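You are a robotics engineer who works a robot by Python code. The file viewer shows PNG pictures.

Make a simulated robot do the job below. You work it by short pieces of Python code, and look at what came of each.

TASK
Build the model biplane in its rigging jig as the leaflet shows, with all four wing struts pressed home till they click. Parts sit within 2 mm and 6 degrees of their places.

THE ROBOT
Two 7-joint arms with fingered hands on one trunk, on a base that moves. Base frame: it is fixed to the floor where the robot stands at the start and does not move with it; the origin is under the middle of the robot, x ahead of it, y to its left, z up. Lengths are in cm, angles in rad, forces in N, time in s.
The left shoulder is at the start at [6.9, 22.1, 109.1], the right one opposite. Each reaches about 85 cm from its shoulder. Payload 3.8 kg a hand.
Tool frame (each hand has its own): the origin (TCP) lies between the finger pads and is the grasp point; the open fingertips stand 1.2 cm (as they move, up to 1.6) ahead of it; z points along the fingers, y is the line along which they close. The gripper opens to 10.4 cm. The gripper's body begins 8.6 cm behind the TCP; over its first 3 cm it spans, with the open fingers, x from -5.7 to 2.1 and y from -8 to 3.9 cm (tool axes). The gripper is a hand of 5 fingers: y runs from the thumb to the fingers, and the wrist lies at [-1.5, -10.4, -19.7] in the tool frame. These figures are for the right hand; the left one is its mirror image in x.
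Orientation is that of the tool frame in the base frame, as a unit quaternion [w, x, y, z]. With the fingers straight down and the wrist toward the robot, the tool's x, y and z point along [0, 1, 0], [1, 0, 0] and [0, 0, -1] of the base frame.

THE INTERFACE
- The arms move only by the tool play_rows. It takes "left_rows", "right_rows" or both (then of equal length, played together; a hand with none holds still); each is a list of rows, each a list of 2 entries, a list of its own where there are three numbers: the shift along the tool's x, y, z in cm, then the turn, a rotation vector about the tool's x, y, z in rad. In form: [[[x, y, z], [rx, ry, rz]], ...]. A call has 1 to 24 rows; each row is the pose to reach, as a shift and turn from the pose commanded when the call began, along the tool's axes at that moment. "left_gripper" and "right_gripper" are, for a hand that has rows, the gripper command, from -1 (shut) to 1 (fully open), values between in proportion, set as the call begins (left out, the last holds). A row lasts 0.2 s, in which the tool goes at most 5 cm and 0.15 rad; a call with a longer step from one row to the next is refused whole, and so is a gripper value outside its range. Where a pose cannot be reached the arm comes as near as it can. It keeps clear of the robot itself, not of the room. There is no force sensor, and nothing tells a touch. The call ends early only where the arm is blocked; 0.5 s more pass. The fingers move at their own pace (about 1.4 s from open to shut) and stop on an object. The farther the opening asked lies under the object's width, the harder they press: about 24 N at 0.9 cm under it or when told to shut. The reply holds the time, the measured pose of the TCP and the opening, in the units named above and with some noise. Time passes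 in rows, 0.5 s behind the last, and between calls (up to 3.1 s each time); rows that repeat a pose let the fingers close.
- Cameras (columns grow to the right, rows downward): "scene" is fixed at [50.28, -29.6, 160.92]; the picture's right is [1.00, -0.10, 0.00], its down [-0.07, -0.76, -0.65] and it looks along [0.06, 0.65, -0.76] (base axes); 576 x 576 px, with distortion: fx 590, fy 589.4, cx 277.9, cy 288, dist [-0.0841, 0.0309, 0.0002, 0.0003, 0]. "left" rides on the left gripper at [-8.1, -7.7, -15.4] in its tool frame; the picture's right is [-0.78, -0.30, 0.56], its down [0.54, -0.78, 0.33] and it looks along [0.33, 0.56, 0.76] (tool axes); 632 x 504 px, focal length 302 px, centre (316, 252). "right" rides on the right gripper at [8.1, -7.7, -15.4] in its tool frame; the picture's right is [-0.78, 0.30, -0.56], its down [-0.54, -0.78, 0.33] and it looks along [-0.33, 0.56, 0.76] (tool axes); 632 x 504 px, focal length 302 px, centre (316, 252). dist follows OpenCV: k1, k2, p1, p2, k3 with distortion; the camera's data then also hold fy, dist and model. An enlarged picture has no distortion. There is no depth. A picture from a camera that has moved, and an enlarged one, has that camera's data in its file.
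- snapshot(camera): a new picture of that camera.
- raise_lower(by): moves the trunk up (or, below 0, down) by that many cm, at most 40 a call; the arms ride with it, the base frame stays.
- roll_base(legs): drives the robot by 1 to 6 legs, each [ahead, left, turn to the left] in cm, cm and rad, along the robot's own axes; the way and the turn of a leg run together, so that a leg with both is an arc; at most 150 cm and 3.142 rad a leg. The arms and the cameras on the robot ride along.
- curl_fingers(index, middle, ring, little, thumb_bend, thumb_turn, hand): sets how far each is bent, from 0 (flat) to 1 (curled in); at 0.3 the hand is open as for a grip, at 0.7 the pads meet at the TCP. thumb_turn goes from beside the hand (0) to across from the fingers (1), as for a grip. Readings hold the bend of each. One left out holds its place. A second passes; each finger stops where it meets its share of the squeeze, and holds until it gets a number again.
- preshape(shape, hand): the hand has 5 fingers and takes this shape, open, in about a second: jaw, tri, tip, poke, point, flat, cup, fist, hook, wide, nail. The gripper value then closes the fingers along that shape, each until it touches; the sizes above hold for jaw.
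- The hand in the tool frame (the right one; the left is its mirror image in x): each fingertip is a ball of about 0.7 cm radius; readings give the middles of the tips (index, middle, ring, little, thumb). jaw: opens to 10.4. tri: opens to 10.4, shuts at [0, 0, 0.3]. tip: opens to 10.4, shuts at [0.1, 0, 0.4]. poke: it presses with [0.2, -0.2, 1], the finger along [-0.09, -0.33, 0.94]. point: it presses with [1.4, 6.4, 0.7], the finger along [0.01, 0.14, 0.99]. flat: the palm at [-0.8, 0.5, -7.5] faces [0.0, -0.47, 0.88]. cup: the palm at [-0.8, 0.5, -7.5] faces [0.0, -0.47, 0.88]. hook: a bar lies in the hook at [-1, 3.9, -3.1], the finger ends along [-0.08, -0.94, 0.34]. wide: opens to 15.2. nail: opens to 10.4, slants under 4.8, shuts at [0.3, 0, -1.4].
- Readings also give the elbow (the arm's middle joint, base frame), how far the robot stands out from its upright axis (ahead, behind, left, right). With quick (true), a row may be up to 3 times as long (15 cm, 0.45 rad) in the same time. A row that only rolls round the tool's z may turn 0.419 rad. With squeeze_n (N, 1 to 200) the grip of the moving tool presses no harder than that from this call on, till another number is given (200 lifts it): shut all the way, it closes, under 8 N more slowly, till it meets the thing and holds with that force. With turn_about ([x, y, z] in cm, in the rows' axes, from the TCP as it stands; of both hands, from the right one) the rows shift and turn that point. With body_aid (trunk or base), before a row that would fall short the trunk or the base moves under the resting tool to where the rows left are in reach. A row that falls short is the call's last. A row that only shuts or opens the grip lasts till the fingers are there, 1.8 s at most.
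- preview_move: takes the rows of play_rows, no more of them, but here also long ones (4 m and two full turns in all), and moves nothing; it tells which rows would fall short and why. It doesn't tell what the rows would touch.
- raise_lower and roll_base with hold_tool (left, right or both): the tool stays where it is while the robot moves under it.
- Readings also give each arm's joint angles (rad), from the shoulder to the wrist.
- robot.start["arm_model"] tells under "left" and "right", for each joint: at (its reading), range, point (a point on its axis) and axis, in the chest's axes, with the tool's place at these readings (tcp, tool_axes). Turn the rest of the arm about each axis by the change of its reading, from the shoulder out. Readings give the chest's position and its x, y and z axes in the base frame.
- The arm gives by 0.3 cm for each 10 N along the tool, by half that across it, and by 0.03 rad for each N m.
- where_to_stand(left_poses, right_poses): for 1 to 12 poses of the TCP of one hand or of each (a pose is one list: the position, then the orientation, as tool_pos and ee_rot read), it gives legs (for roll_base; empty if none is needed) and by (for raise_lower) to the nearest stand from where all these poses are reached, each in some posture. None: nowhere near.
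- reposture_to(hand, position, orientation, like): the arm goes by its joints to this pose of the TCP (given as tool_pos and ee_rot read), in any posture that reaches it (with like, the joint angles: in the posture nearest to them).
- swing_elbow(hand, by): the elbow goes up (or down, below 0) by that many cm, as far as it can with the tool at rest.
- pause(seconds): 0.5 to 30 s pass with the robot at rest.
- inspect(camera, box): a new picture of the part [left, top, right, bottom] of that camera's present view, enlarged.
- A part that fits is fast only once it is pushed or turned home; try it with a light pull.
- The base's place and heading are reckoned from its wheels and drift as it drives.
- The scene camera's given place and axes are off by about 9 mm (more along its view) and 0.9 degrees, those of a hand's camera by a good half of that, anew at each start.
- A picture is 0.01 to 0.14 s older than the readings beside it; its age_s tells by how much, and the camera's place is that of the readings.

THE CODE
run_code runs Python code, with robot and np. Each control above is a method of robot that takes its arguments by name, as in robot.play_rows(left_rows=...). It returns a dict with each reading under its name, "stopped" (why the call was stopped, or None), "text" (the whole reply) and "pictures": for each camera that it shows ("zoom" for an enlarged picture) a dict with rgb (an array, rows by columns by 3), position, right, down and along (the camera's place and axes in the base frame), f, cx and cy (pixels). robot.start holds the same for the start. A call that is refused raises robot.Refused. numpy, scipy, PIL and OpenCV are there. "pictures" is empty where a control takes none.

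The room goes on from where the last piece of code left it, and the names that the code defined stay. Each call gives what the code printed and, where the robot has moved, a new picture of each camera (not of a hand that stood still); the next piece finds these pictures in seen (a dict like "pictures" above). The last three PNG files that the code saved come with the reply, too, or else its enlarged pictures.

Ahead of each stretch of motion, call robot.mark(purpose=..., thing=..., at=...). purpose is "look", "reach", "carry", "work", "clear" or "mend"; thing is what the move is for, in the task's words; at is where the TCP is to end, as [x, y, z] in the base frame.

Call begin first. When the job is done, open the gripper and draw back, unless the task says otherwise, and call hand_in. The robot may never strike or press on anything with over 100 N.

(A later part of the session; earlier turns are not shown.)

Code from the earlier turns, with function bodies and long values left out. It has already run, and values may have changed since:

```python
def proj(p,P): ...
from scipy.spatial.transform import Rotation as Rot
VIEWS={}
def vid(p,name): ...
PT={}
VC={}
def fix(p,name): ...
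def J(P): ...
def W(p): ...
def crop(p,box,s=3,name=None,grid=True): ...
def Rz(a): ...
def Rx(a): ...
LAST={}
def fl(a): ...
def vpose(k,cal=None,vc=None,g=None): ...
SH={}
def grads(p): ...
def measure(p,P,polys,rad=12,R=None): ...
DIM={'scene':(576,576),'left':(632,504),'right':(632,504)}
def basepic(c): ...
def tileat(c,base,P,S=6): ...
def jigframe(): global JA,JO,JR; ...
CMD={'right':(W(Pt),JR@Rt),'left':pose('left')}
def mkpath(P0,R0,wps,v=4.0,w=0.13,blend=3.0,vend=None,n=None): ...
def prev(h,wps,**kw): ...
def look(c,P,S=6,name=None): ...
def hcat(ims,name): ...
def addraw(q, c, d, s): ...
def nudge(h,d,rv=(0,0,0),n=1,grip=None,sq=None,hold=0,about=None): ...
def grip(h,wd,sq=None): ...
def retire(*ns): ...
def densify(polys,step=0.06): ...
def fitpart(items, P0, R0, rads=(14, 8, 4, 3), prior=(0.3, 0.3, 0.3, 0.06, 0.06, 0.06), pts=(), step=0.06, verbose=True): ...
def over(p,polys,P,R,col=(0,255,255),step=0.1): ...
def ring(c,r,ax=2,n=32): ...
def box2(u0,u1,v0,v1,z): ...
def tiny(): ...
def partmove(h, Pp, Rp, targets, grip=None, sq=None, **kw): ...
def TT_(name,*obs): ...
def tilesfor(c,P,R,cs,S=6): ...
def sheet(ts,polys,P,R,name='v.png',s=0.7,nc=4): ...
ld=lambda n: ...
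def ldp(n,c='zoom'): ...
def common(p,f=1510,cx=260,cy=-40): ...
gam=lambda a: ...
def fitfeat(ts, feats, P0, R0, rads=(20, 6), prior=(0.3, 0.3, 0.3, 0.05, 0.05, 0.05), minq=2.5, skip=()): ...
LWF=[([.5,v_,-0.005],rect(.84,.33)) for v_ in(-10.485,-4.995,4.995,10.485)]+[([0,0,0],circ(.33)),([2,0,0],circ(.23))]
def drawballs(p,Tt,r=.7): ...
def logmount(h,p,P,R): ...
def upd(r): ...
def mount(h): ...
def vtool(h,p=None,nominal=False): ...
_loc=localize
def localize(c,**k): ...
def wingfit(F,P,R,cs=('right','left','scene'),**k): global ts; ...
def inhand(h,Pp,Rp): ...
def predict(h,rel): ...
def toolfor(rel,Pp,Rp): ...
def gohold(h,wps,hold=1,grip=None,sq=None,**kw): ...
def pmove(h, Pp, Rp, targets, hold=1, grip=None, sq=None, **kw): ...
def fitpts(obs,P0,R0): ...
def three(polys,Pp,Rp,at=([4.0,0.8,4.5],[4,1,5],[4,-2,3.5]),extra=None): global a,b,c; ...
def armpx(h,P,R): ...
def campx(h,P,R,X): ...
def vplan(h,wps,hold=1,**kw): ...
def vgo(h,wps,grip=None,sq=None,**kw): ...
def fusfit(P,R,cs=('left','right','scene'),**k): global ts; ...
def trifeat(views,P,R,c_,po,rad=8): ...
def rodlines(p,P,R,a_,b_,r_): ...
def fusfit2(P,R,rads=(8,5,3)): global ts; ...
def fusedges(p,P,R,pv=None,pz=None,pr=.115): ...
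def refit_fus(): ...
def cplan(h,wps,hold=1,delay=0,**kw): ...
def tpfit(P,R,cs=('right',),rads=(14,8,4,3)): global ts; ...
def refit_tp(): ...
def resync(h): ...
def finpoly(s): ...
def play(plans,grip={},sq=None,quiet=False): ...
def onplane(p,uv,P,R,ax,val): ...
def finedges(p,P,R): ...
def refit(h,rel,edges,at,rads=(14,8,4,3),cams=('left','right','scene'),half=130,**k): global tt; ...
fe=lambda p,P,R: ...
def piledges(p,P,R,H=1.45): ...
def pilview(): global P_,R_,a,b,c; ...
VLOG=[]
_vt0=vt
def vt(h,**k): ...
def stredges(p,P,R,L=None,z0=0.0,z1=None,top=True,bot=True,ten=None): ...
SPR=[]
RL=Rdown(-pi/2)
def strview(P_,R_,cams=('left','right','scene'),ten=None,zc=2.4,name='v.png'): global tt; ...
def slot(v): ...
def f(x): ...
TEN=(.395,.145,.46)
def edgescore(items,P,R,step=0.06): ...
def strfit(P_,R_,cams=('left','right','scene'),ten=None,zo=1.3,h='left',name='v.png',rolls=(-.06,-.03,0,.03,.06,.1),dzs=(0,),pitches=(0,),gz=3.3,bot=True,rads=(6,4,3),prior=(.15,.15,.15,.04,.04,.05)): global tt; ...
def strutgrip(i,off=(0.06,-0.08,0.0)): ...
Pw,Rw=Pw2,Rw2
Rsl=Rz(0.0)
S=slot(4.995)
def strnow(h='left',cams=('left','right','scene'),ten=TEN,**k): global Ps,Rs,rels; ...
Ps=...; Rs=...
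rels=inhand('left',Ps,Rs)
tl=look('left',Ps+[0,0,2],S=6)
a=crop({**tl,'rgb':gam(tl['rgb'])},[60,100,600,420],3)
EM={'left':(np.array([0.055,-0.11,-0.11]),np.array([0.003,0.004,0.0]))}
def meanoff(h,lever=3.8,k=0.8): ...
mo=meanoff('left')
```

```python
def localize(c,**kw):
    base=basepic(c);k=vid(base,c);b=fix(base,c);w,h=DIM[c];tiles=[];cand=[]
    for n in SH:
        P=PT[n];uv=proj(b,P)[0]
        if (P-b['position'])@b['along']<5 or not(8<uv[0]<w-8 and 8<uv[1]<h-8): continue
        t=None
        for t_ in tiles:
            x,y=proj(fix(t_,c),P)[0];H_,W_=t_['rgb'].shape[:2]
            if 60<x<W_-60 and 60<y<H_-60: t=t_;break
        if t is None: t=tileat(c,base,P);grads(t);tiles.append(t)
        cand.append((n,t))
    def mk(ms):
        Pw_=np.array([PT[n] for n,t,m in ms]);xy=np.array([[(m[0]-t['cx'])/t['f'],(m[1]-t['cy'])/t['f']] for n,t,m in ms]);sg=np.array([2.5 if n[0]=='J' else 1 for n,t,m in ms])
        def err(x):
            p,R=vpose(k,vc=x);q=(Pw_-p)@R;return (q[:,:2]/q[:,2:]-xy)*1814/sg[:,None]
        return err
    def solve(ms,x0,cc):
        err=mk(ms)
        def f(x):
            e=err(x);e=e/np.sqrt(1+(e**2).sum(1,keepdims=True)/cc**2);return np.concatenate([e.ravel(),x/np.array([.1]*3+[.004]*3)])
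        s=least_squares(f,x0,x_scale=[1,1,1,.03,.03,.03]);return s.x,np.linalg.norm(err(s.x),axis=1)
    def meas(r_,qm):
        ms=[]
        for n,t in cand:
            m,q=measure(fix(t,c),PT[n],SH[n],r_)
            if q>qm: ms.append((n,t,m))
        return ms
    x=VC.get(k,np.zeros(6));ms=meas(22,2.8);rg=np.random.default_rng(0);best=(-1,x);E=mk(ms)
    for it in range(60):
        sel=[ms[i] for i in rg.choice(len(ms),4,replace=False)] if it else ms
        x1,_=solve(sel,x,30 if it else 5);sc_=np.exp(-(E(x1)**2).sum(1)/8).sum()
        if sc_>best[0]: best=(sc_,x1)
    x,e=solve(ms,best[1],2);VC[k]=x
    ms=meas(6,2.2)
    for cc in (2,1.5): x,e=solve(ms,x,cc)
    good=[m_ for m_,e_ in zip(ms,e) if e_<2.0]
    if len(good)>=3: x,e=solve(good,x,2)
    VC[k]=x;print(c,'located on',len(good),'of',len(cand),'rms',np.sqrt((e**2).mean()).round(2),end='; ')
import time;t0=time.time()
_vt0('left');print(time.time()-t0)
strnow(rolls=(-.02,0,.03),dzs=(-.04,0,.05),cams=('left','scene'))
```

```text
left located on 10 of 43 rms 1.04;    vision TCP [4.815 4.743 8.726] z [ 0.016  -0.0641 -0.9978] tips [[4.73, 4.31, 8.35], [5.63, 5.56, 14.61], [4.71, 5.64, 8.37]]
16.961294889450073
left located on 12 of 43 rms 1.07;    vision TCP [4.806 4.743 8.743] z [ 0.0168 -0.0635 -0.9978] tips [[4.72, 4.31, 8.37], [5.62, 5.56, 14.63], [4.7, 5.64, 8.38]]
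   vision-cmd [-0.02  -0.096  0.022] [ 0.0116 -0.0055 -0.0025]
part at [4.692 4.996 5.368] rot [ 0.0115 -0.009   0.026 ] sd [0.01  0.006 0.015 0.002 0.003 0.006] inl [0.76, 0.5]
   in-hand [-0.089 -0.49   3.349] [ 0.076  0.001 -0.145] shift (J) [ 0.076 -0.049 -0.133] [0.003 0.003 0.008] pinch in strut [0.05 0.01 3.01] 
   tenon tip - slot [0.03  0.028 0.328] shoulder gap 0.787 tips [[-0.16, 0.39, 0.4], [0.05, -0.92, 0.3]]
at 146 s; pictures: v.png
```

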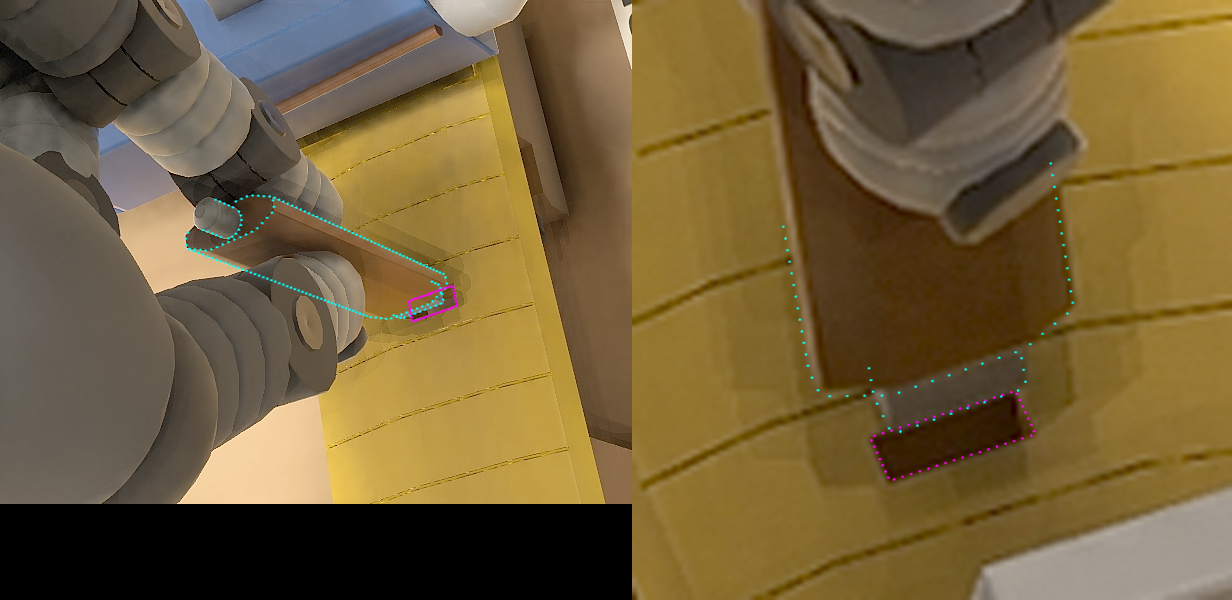

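```python
base=basepic('left');k=vid(base,'left');print(k,VC.get(k));base=basepic('left');k2=vid(base,'left');print(k2==k)
for tr_ in range(2):
    VC[k]=np.zeros(6)
    _loc('left',keep=False,rad=14);_loc('left',keep=False,rad=8);print(vtool('left')[0],VC[k])
tiny()
```

```text
('left', np.float64(32.79), np.float64(36.76), np.float64(106.19), np.float64(0.5781), np.float64(-0.3811), np.float64(-0.7216)) [ 0.0497  0.0034 -0.2475 -0.0065 -0.0031  0.0097]
True
left located on 12 of 43 rms 0.96 TCP off [ 0.069 -0.019 -0.032] rot [ 0.0064 -0.0021 -0.0013] JFL LBnl LBnr LBfl LBfr uw3 uw4 UFnl UFnr UFfl UFfr UNfl
left located on 12 of 43 rms 1.09 TCP off [ 0.067  0.03  -0.031] rot [ 0.0056 -0.0023 -0.0018] JNR JFL LBnl LBfl uw3 uw4 UFnl UFnr UFfl UFfr UNfl UNfr
[4.9013 4.5278 8.5333] [-0.0325 -0.0067  0.0498 -0.0038  0.0011  0.0049]
left located on 11 of 43 rms 0.99 TCP off [ 0.071  0.052 -0.039] rot [ 0.005  -0.0027 -0.0022] JNR JFL LBnl LBfl uw3 uw4 UFnr UFfl UNnr UNfl UNfr
left located on 9 of 43 rms 0.92 TCP off [ 0.082  0.093 -0.011] rot [ 0.0054 -0.0011 -0.0021] LBfl CNnl uw2 uw3 uw4 UFnl UFnr UFfl UFfr
[4.9159 4.5904 8.5534] [-0.0699  0.0519  0.0055 -0.0034  0.0021  0.0044]
at 146 s; pictures: t.png
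```

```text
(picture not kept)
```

```python
def localize(c,verbose=False,**kw):
    base=basepic(c);k=vid(base,c);b=fix(base,c);w,h=DIM[c];tiles=[];cand=[]
    for n in SH:
        P=PT[n];uv=proj(b,P)[0]
        if (P-b['position'])@b['along']<5 or not(8<uv[0]<w-8 and 8<uv[1]<h-8): continue
        t=None
        for t_ in tiles:
            x,y=proj(fix(t_,c),P)[0];H_,W_=t_['rgb'].shape[:2]
            if 60<x<W_-60 and 60<y<H_-60: t=t_;break
        if t is None: t=tileat(c,base,P);grads(t);tiles.append(t)
        cand.append((n,t))
    SG=np.array([.2]*3+[.008]*3)
    def mk(ms):
        Pw_=np.array([PT[n] for n,t,m in ms]);xy=np.array([[(m[0]-t['cx'])/t['f'],(m[1]-t['cy'])/t['f']] for n,t,m in ms]);sg=np.array([2.5 if n[0]=='J' else 1 for n,t,m in ms])
        def err(x):
            p,R=vpose(k,vc=x);q=(Pw_-p)@R;return (q[:,:2]/q[:,2:]-xy)*1814/sg[:,None]
        return err
    def lin(ms,x):
        E=mk(ms);e0=E(x);return e0,np.stack([(E(x+np.eye(6)[i]*SG[i]*.01)-e0)/.01 for i in range(6)],2)
    def irls(e0,A,x,d,cc,n=8,w0=None):
        for _ in range(n):
            e=e0+A@d;wt=1/(1+(e**2).sum(1)/cc**2)**2 if w0 is None else w0
            Aw=(A*np.sqrt(wt)[:,None,None]).reshape(-1,6);d=np.linalg.solve(Aw.T@Aw+np.eye(6),-Aw.T@(e0*np.sqrt(wt)[:,None]).ravel()-x/SG)
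        return d,np.linalg.norm(e0+A@d,axis=1)
    def meas(r_,qm):
        ms=[]
        for n,t in cand:
            m,q=measure(fix(t,c),PT[n],SH[n],r_)
            if q>qm: ms.append((n,t,m))
        return ms
    rg=np.random.default_rng(0)
    def run(x,rads):
        for r_ in rads:
            VC[k]=x;ms=meas(r_,2.6 if r_>6 else 2.2)
            if len(ms)<4: return 0,x,0,9
            e0,A=lin(ms,x);best=(-1,None)
            for it in range(300 if r_>6 else 1):
                w0=np.zeros(len(ms));w0[rg.choice(len(ms),4,replace=False)]=1
                d=irls(e0,A,x,np.zeros(6),1,1,w0)[0] if it else np.zeros(6)
                d,e=irls(e0,A,x,d,2.5,4);sc_=np.exp(-e**2/2).sum()-.05*(((x/SG+d))**2).sum()
                if sc_>best[0] or best[1] is None: best=(sc_,d,e)
            x=x+best[1]*SG
        e=best[2];return best[0],x,int((e<2).sum()),np.sqrt((e[e<2]**2).mean())
    res=[]
    if k in VC: res.append(run(VC[k],(6,)))
    if not res or res[0][0]<12:
        res.append(run(np.zeros(6),(24,10,5)))
        if res[-1][0]<12:
            VC[k]=np.zeros(6);P0,R0=vtool(c);em=EM.get(c,(np.zeros(3),))[0];dp=JR@(J(CMD[c][0])+em-P0)
            res.append(run(np.concatenate([VIEWS[k]['R'].T@dp,np.zeros(3)]),(24,10,5)))
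            res.append(run(max(res,key=lambda r:r[0])[1],(30,10,5)))
    r=max(res,key=lambda r:r[0]);VC[k]=r[1]
    if verbose: print([round(r[0],1) for r in res])
    print(c,'located on',r[2],'of',len(cand),'rms',round(r[3],2),end='; ')
t0=time.time();del VC[k];VLOG.pop()
_vt0('left',verbose=True);print(time.time()-t0)
strnow(rolls=(-.02,0,.03),dzs=(-.1,-.05,0,.05),cams=('left','scene'))
```

```text
[np.float64(14.7)]
left located on 15 of 43 rms 0.16;    vision TCP [4.905 4.745 8.632] z [ 0.0068 -0.0666 -0.9978] tips [[4.82, 4.31, 8.26], [5.77, 5.58, 14.51], [4.8, 5.64, 8.27]]
17.05119800567627
left located on 17 of 43 rms 0.36;    vision TCP [4.91  4.747 8.638] z [ 0.0064 -0.0665 -0.9978] tips [[4.82, 4.31, 8.27], [5.78, 5.58, 14.51], [4.81, 5.64, 8.28]]
   vision-cmd [ 0.085 -0.092 -0.083] [ 0.0086  0.0049 -0.0029]
part at [4.708 5.025 5.361] rot [ 0.0056 -0.0015  0.0201] sd [0.008 0.006 0.014 0.002 0.003 0.006] inl [0.75, 0.67]
   in-hand [-0.136 -0.525  3.25 ] [ 0.072 -0.002 -0.15 ] shift (J) [-0.053  0.034  0.097] [-0.003 -0.003 -0.006] pinch in strut [ 0.11 -0.04  2.91] 
   tenon tip - slot [0.042 0.054 0.32 ] shoulder gap 0.78 tips [[-0.16, 0.39, 0.4], [0.05, -0.92, 0.3]]
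at 146 s; pictures: v.png
```

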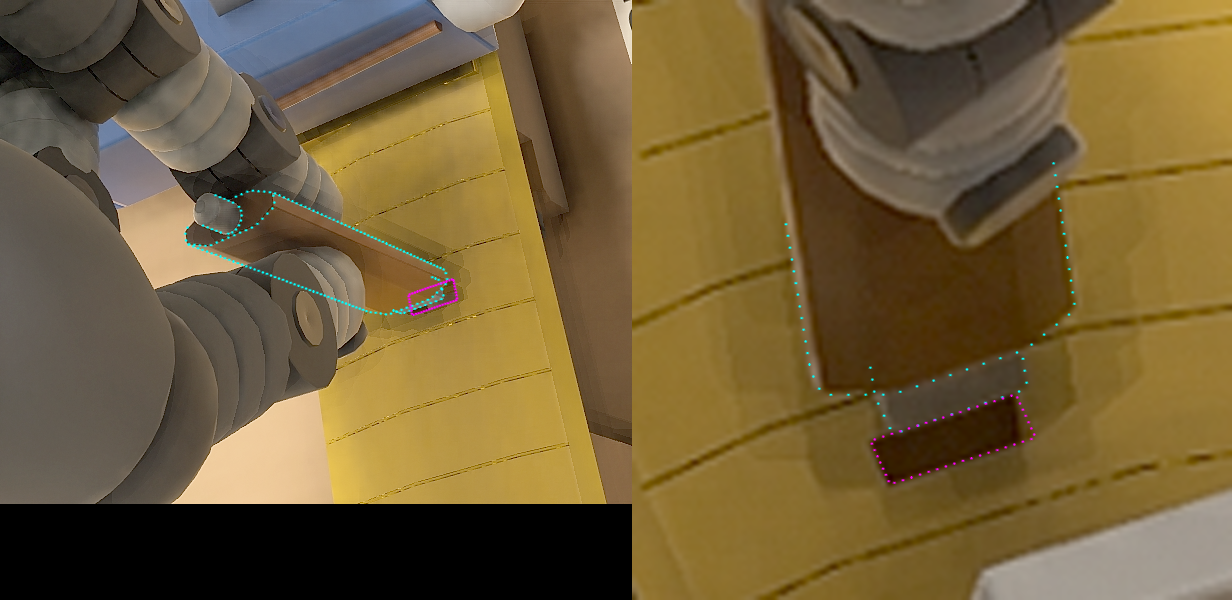

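```python
mo=meanoff('left');print(mo)
pmove('left',Ps,Rs,[(S+[0,0,.66]-mo,Rsl),(S+[0,0,.2]-mo,Rsl)],n=4,hold=1,blend=0.05)
strnow(ten=None,dzs=(0,.15,.3),rolls=(-.03,0,.03),cams=('left','scene'))
```

```text
[-0.0208 -0.0317 -0.0212]
left J [4.855 4.815 8.103] yaw -1.4136 z [ 0.0018 -0.0764 -0.9971] w 0.02 q [1.14, 0.599, -0.784, 1.862, 1.456, -1.395, -0.424] t 147.0
   rows 5 meas-cmd [ 0.047 -0.014 -0.061] [0.0044 0.0071 0.0034]
left located on 16 of 43 rms 0.16;    vision TCP [4.923 4.762 8.14 ] z [ 0.005  -0.0799 -0.9968] tips [[4.83, 4.32, 7.77], [5.81, 5.66, 14.0], [4.83, 5.65, 7.77]]
   vision-cmd [ 0.116 -0.067 -0.025] [0.0008 0.0039 0.0039]
part at [4.693 4.98  4.898] rot [-0.0103  0.0021  0.0154] sd [0.01  0.007 0.016 0.002 0.003 0.006] inl [0.76, 0.58]
   in-hand [-0.168 -0.509  3.213] [ 0.07   0.001 -0.142] shift (J) [-0.03  -0.018  0.039] [-0.003  0.003  0.009] pinch in strut [ 0.13 -0.03  2.87] 
   tenon tip - slot [ 0.025  0.002 -0.143] shoulder gap 0.317 tips [[-0.16, 0.39, 0.4], [0.05, -0.92, 0.3]]
at 147 s; pictures: scene, left, v.png
```

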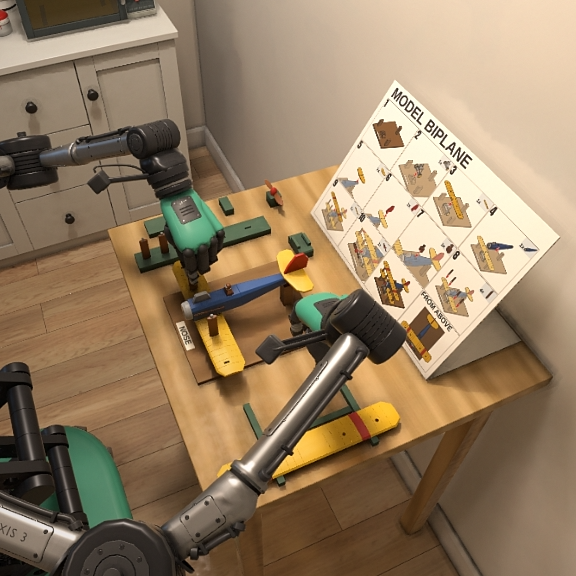

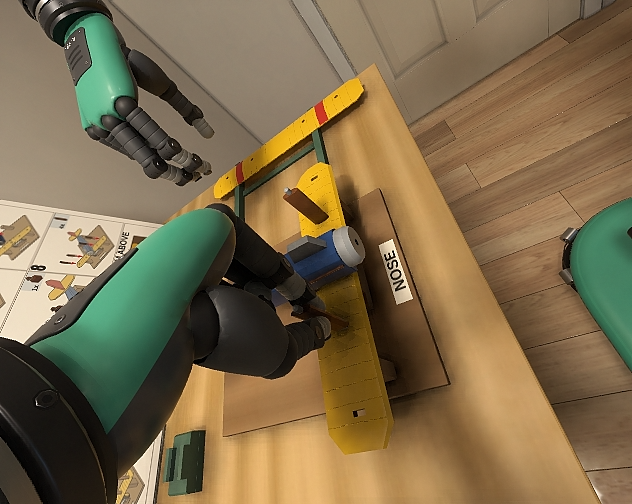

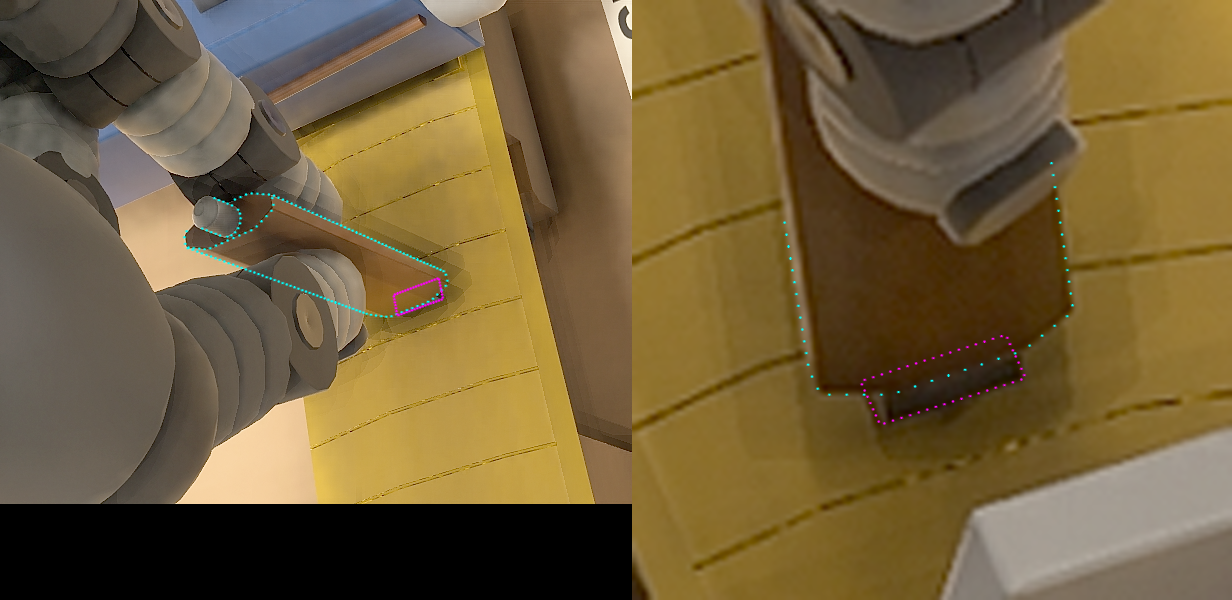

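```python
robot.mark(purpose='work',thing='wing strut (inner left): press home',at=fl(W(toolfor(rels,S,Rsl)[0])))
pmove('left',Ps,Rs,[(S+[0.02,0,-.22],Rsl)],n=3,hold=1)
strnow(ten=None,dzs=(0,.1,.2),rolls=(-.02,0,.02),cams=('left','scene'))
```

```text
left J [4.988 4.708 7.753] yaw -1.4329 z [ 0.0098 -0.0691 -0.9976] w 0.02 q [1.141, 0.595, -0.791, 1.857, 1.454, -1.4, -0.447] t 147.9
   rows 4 meas-cmd [ 0.196 -0.077  0.127] [ 0.0014 -0.0002  0.0003]
left located on 16 of 43 rms 0.5;    vision TCP [4.862 4.742 7.81 ] z [ 0.0119 -0.0713 -0.9974] tips [[4.76, 4.31, 7.44], [5.71, 5.57, 13.69], [4.79, 5.64, 7.44]]
   vision-cmd [ 0.07  -0.043  0.184] [-0.0007 -0.0023 -0.0005]
part at [4.68  4.968 4.588] rot [-0.0066 -0.0092  0.0103] sd [0.009 0.007 0.014 0.002 0.003 0.006] inl [0.76, 0.69]
   in-hand [-0.156 -0.481  3.195] [ 0.065 -0.002 -0.127] shift (J) [ 0.016 -0.025  0.02 ] [-0.005 -0.003  0.015] pinch in strut [ 0.12 -0.02  2.85] 
   tenon tip - slot [ 0.017 -0.008 -0.453] shoulder gap 0.007 tips [[-0.16, 0.39, 0.4], [0.05, -0.92, 0.3]]
at 148 s; pictures: scene, v.png
```

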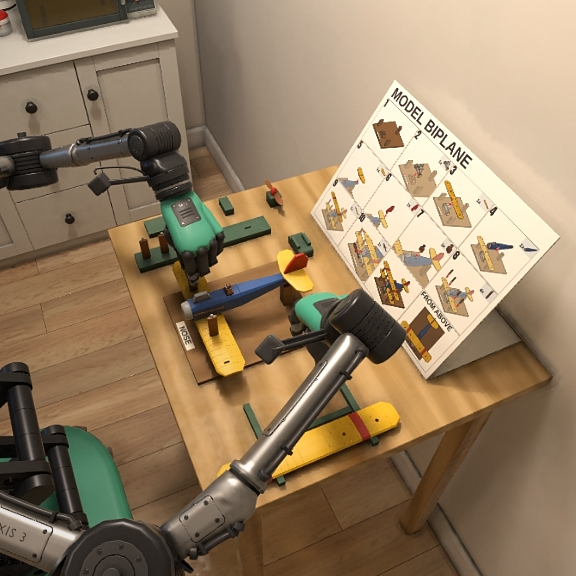

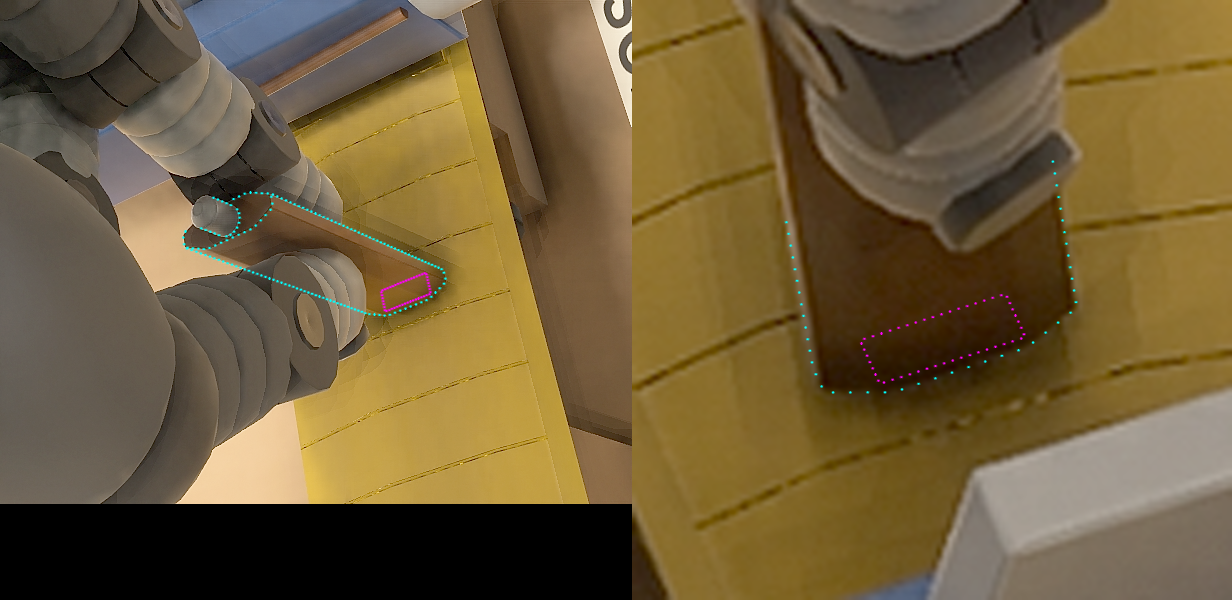

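```python
robot.mark(purpose='work',thing='wing strut (inner left): light pull',at=fl(np.array(LAST['left_tool_pos'])+[0,0,.2]))
nudge('left',[0,0,.58],n=2,hold=1)
strnow(ten=None,dzs=(0,-.05,-.1),rolls=(-.02,0,.02),cams=('left','scene'))
localize('right')
def wingnow(free,cs=('right','left','scene')):
    F=[f for f in LWF if any(abs(f[0][1]-v)<.2 for v in free)]
    return wingfit(F,Pw,Rw,cs=cs,prior=(.2,.2,.2,.02,.005,.02))
Pw2,Rw2=wingnow([10.485,-10.485]);print('wing at the strut',(Pw2+Rw2@[.5,4.995,0]).round(3),'strut',Ps.round(3))
```

```text
left J [4.846 4.786 7.963] yaw -1.4329 z [ 0.008  -0.0669 -0.9977] w 0.02 q [1.147, 0.595, -0.787, 1.861, 1.457, -1.407, -0.44] t 148.8
   rows 3 meas-cmd [ 0.053  0.    -0.243] [0.0036 0.0016 0.0002]
left located on 15 of 43 rms 0.26;    vision TCP [4.887 4.741 8.001] z [ 0.0074 -0.0688 -0.9976] tips [[4.78, 4.31, 7.63], [5.77, 5.56, 13.88], [4.81, 5.64, 7.64]]
   vision-cmd [ 0.094 -0.045 -0.204] [ 0.0017  0.0022 -0.0003]
part at [4.698 4.985 4.718] rot [-0.0001 -0.0051  0.0063] sd [0.009 0.007 0.014 0.002 0.003 0.006] inl [0.76, 0.81]
   in-hand [-0.147 -0.494  3.257] [ 0.069 -0.003 -0.131] shift (J) [ 0.008  0.01  -0.063] [ 0.004 -0.    -0.004] pinch in strut [ 0.12 -0.01  2.92] 
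   tenon tip - slot [ 0.033  0.011 -0.323] shoulder gap 0.137 tips [[-0.16, 0.39, 0.4], [0.05, -0.92, 0.3]]
right located on 16 of 51 rms 0.35; part at [ 4.1   -0.011  4.669] yaw,pitch,roll [0.0068 0.0054 0.0088] sd [0.015 0.013 0.024 0.002 0.005 0.001]
    3.0:0.3 4.0:0.1 7.1:0.1 8.0:0.9
wing at the strut [4.566 4.987 4.71 ] strut [4.698 4.985 4.718]
at 149 s; pictures: scene, v.png
```

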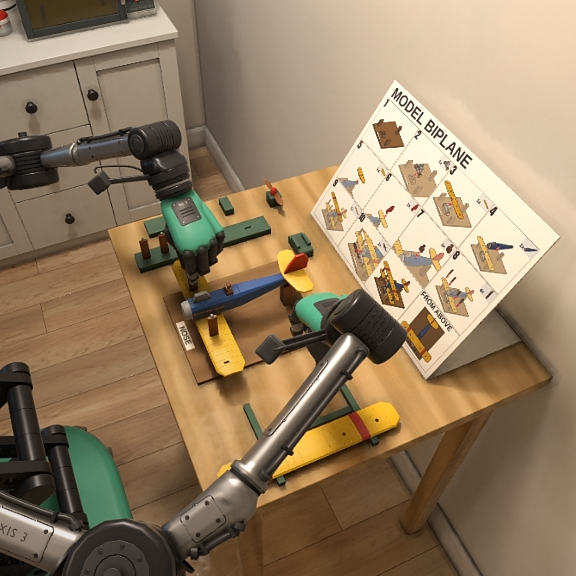

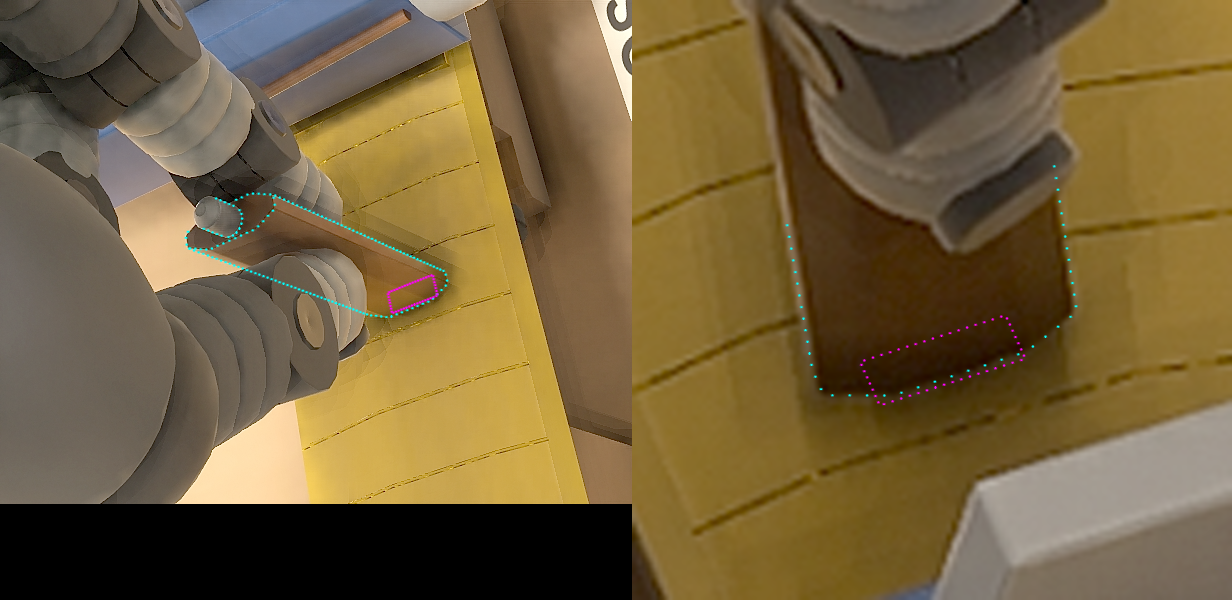

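```python
nudge('left',[-0.02,0,-.3],n=2,hold=0)
robot.mark(purpose='clear',thing='wing strut (inner left)',at=fl(W([4.8,5,12])))
grip('left',2.6)
RH=Rz(0.12)@Rx(-0.075)@RL;PC=np.array([-0.1,-0.22,0.33])
G=strutgrip(1,off=(0.09,-0.02,-0.13));print(G)
wp=[([4.8,5.0,12.4],RH),([4.2,12,12.0],RH),(G+[0,0,5.0],RH),(G,RH)]
robot.mark(purpose='reach',thing='wing strut (third)',at=fl(W(G)))
gohold('left',wp,hold=1,blend=1.2,v=3.2)
P,R=vt('left');localize('right')
Pw2,Rw2=wingnow([10.485,-10.485]);print((Pw2+Rw2@[.5,4.995,0]).round(3))
strview(*SPR[1])
```

```text
left J [4.814 4.818 7.813] yaw -1.4329 z [ 0.008  -0.0669 -0.9977] w 0.02 q [1.143, 0.595, -0.789, 1.859, 1.456, -1.403, -0.443] t 149.5
   rows 2 meas-cmd [ 0.041  0.033 -0.093] [0.0036 0.0016 0.0002]
left J [4.814 4.818 7.773] yaw -1.4329 z [ 0.008  -0.0669 -0.9977] w 2.65 q [1.143, 0.595, -0.789, 1.857, 1.456, -1.403, -0.443] t 151.2
   tips [[-0.04, 2.12, 0.44], [0.74, -0.39, -4.96], [0.01, -2.13, 0.32]]
[ 3.4713 18.8468  4.3632]
left J [ 3.511 18.955  4.163] yaw -1.445 z [ 0.0054 -0.0688 -0.9976] w 2.61 q [0.883, 0.942, -0.569, 1.906, 1.674, -1.395, -0.773] t 153.4
   rows 10 meas-cmd [ 0.039  0.108 -0.201] [0.0056 0.004  0.0056]
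left located on 15 of 51 rms 0.73;    vision TCP [ 3.612 18.803  4.216] z [ 0.0063 -0.0699 -0.9975] tips [[3.92, 16.81, 3.96], [4.34, 19.68, 9.0], [3.36, 20.89, 3.75]]
   vision-cmd [ 0.14  -0.044 -0.147] [0.0044 0.003  0.0045]
right located on 18 of 51 rms 0.35; part at [4.185 0.014 4.572] yaw,pitch,roll [-0.0035  0.0055 -0.0003] sd [0.011 0.014 0.012 0.001 0.005 0.001]
    3.0:0.2 4.0:0.6 5.1:0.3 7.1:1.3 8.0:0.4
[4.702 5.008 4.567]
at 153 s; pictures: scene, left, v.png
```

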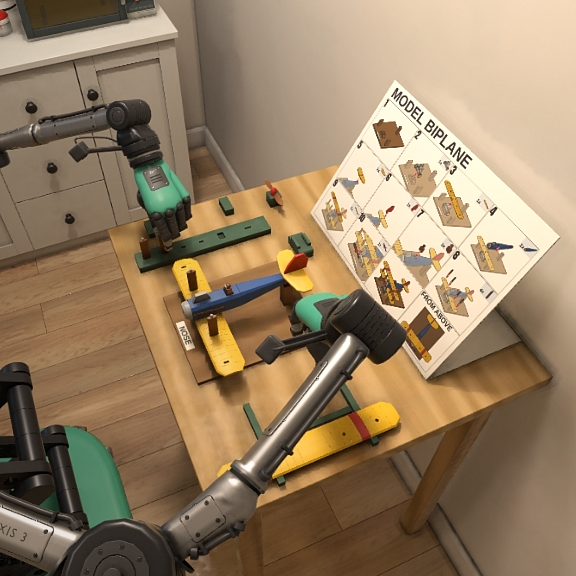

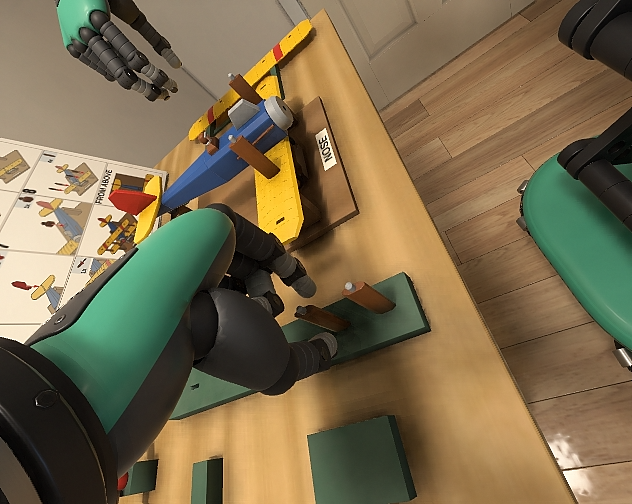

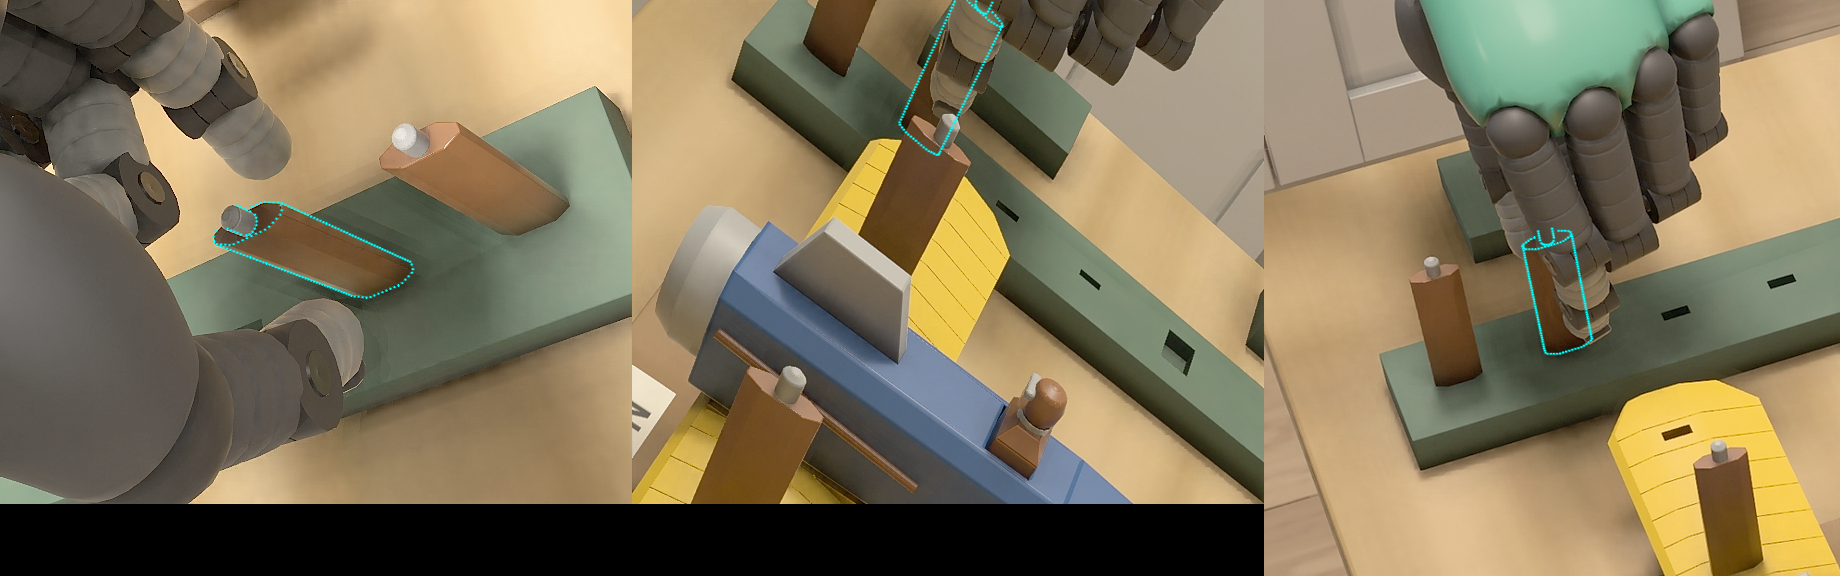

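```python
Pw,Rw=Pw2,Rw2
grip('left',0,15)
S=slot(-10.485);Rsl=Rz(-0.0035)
P,R=vt('left');m=P+R@np.array(LAST['left_fingertips'])[[0,4]].mean(0);print(m)
Ps,Rs=strfit(SPR[1][0]+[0,0,.06],Rx(-(m[1]-19.0-0.03)/3.3),cams=('left','scene'),ten=None,rolls=(-.02,0,.02),gz=0,zo=1.8);rels=inhand('left',Ps,Rs);print(rels[0].round(3),Rot.from_matrix(RL@rels[1]).as_rotvec().round(3))
```

```text
left J [ 3.504 18.904  4.183] yaw -1.445 z [ 0.0054 -0.0688 -0.9976] w 0.0 q [0.883, 0.942, -0.569, 1.906, 1.674, -1.395, -0.771] t 155.1
   tips [[-0.2, 0.37, 0.45], [0.82, -0.39, -5.16], [0.06, -1.02, 0.24]]
left located on 15 of 51 rms 0.69;    vision TCP [ 3.616 18.793  4.21 ] z [ 0.0069 -0.0697 -0.9975] tips [[3.47, 18.37, 3.79], [4.35, 19.64, 9.33], [3.55, 19.79, 3.9]]
   vision-cmd [ 0.145 -0.054 -0.153] [0.0047 0.0024 0.0047]
[ 3.509  19.0815  3.8432]
part at [ 3.424 18.994  0.631] rot [-0.0074 -0.0071 -0.0911] sd [0.008 0.006 0.014 0.002 0.003 0.006] inl [0.72, 0.97]
[-0.159 -0.474  3.555] [ 0.062 -0.001 -0.216]
at 155 s; pictures: scene, left, v.png
```

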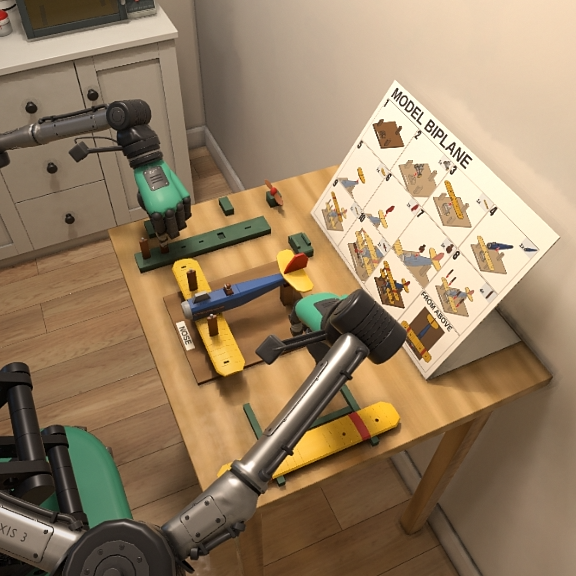

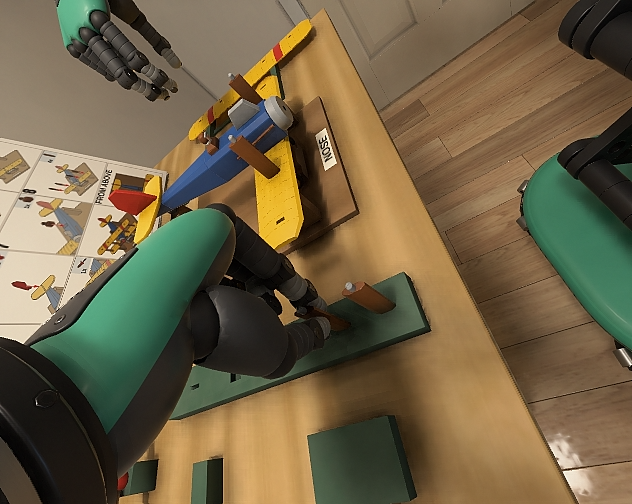

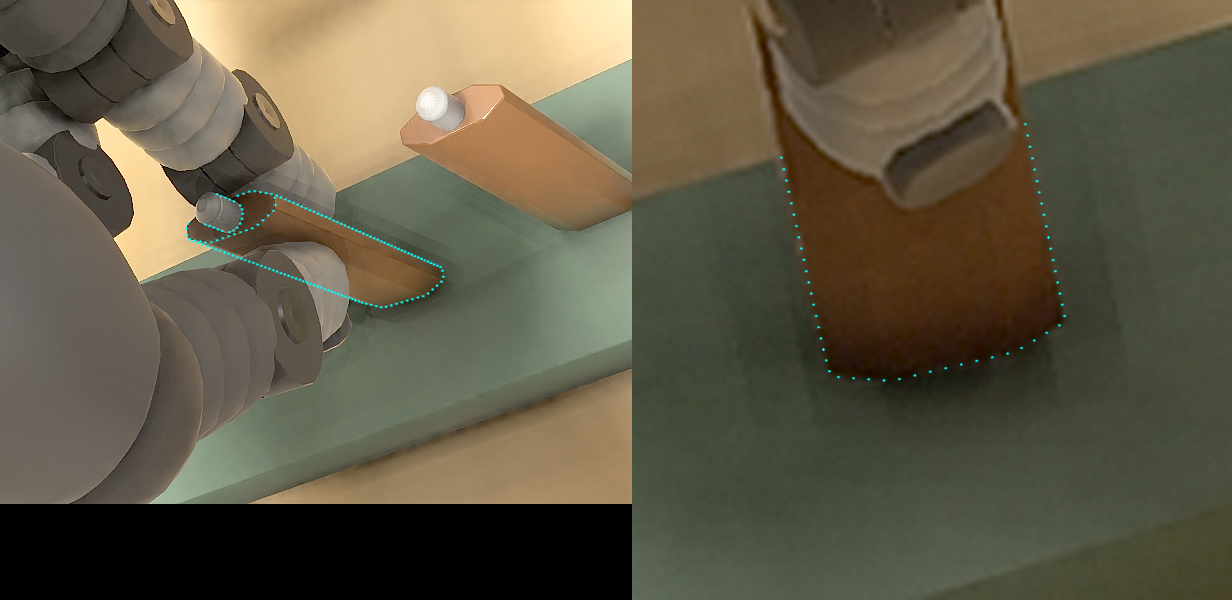

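```python
print(S)
Rt=Rx(-0.05)@Rsl
tg=[(Ps+[0,0,3.5],Rs),([3.7,16,8.6],Rz(-.07)),([4.0,8,11.4],Rt),([4.4,-5,11.4],Rt),(S+[0,-0.15,5.8],Rt),(S+[0,-0.15,1.05],Rt)]
prev('left',[toolfor(rels,*t) for t in tg],blend=1.2)
pp=mkpath(Ps,Rs,tg,v=3.2,blend=1.2);print([p[0].round(1).tolist() for p in pp])
```

```text
[  4.6488 -10.4724   4.5722]
12 every row is in reach
left fingertips at the last pose, as now bent (base frame): [[48.7, 17.8, 91.7], [48.9, 19.6, 97.2], [50.2, 20.8, 97.9], [51.1, 21.4, 98.5], [48.1, 19.1, 91.8]]
[[3.4, 19.0, 2.1], [3.5, 18.4, 5.0], [3.6, 16.8, 7.5], [3.8, 14.4, 9.2], [3.9, 11.6, 10.2], [4.0, 8.7, 11.1], [4.1, 5.8, 11.4], [4.2, 2.8, 11.4], [4.3, -0.2, 11.4], [4.3, -3.2, 11.4], [4.5, -6.1, 11.2], [4.6, -9.1, 10.7], [4.6, -10.6, 8.6], [4.6, -10.6, 6.6], [4.6, -10.6, 5.6]]
at 155 s; pictures: scene
```

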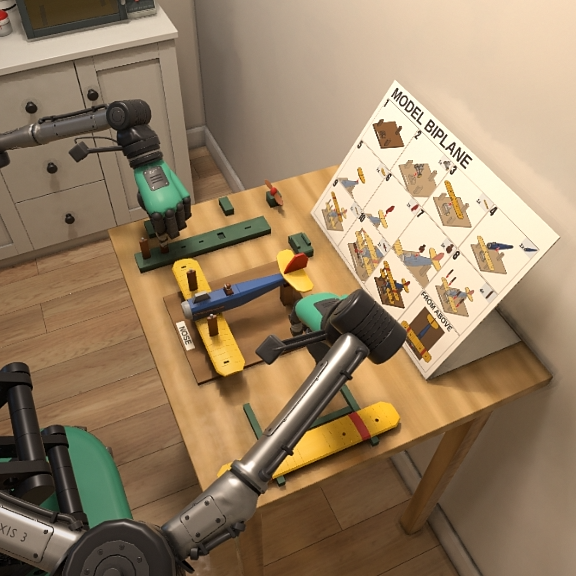

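```python
robot.mark(purpose='carry',thing='wing strut (outer right)',at=fl(W(toolfor(rels,S,Rsl)[0])))
pmove('left',Ps,Rs,tg,v=3.2,blend=1.2,hold=1)
strnow(rolls=(-.02,0,.03,.06,.09),dzs=(0,.06))
```

```text
left J [  4.645 -10.529   9.163] yaw -1.3591 z [ 0.0041 -0.1102 -0.9939] w 0.0 q [1.304, 0.232, -0.997, 1.669, 1.25, -1.281, -0.162] t 158.7
   rows 16 meas-cmd [ 0.056  0.051 -0.336] [0.0061 0.0037 0.0026]
left located on 11 of 22 rms 0.34;    vision TCP [  4.6   -10.68    9.251] z [ 0.0052 -0.1116 -0.9937] tips [[4.42, -11.05, 8.88], [5.32, -9.62, 15.14], [4.38, -9.72, 8.83]]
   vision-cmd [ 0.011 -0.1   -0.248] [0.0047 0.0025 0.0015]
right located on 12 of 51 rms 0.28; part at [  4.451 -10.569   5.672] rot [-0.0442 -0.0207  0.0257] sd [0.003 0.005 0.009 0.002 0.002 0.006] inl [0.7, 0.82, 0.84]
   in-hand [-0.058 -0.533  3.543] [ 0.066 -0.024 -0.185] shift (J) [0.087 0.08  0.004] [ 0.006 -0.02   0.033] pinch in strut [0.01 0.05 3.19] 
   tenon tip - slot [-0.188 -0.117  0.64 ] shoulder gap 1.1 tips [[-0.25, 0.28, 0.41], [-0.01, -1.03, 0.31]]
at 159 s; pictures: scene, left, v.png
```

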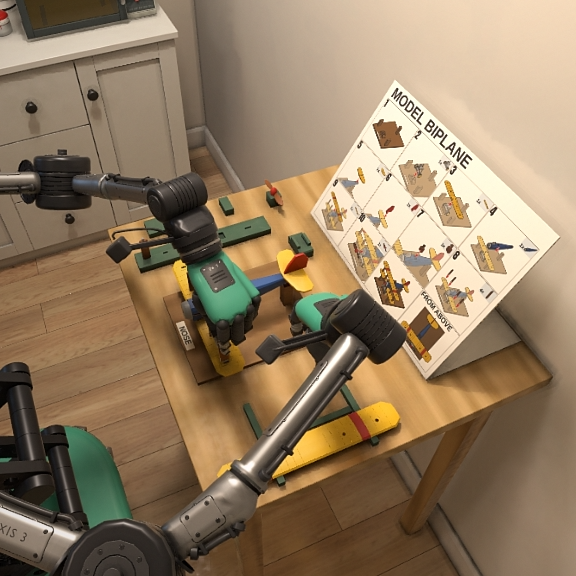

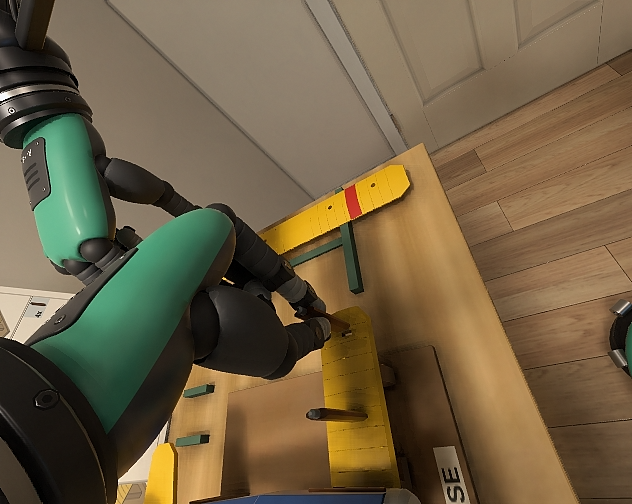

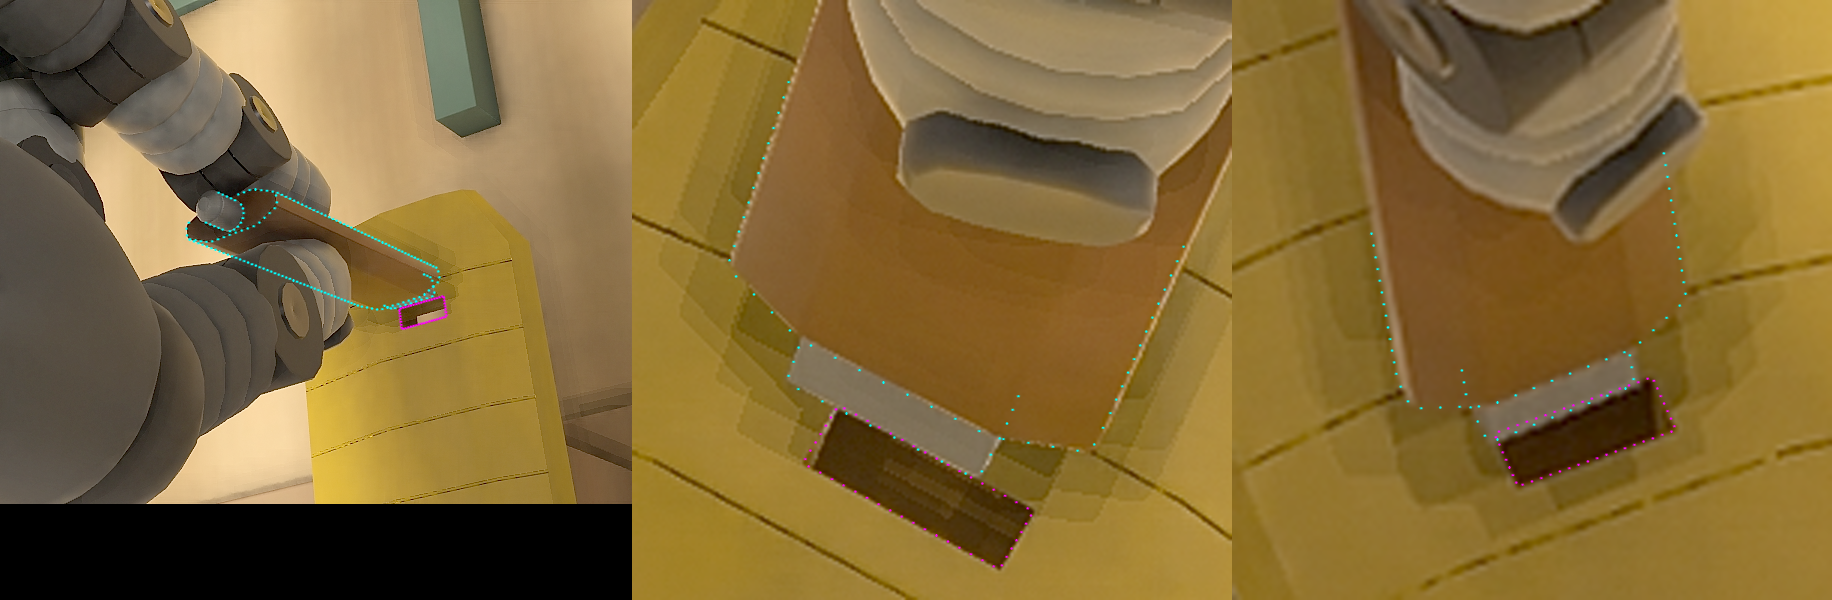

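```python
mo=meanoff('left',k=0.7);print(mo)
pmove('left',Ps,Rs,[(S+[0,0,.76]-mo,Rsl)],n=3,hold=1)
strnow(rolls=(-.02,0,.03),dzs=(0,))
```

```text
[ 0.0268 -0.0115  0.0969]
left J [  4.744 -10.709   8.743] yaw -1.3864 z [-0.0167 -0.069  -0.9975] w 0.0 q [1.33, 0.204, -1.005, 1.614, 1.278, -1.321, -0.197] t 159.6
   rows 4 meas-cmd [-0.086 -0.072 -0.308] [0.0031 0.0013 0.0036]
left located on 8 of 22 rms 0.34;    vision TCP [  4.819 -10.679   8.93 ] z [-0.0163 -0.0703 -0.9974] tips [[4.62, -11.03, 8.55], [5.68, -9.89, 14.85], [4.62, -9.65, 8.63]]
   vision-cmd [-0.01  -0.041 -0.121] [0.0018 0.0009 0.0023]
right located on 12 of 51 rms 0.3; part at [  4.578 -10.417   5.36 ] rot [-0.0123 -0.0018  0.0342] sd [0.004 0.004 0.008 0.002 0.002 0.006] inl [0.77, 0.95, 0.83]
   in-hand [-0.087 -0.537  3.546] [ 0.056 -0.025 -0.148] shift (J) [-0.03  -0.002 -0.003] [-0.009 -0.     0.037] pinch in strut [0.05 0.03 3.23] 
   tenon tip - slot [-0.07   0.05   0.327] shoulder gap 0.787 tips [[-0.25, 0.28, 0.41], [0.0, -1.06, 0.23]]
at 160 s; pictures: scene, v.png
```

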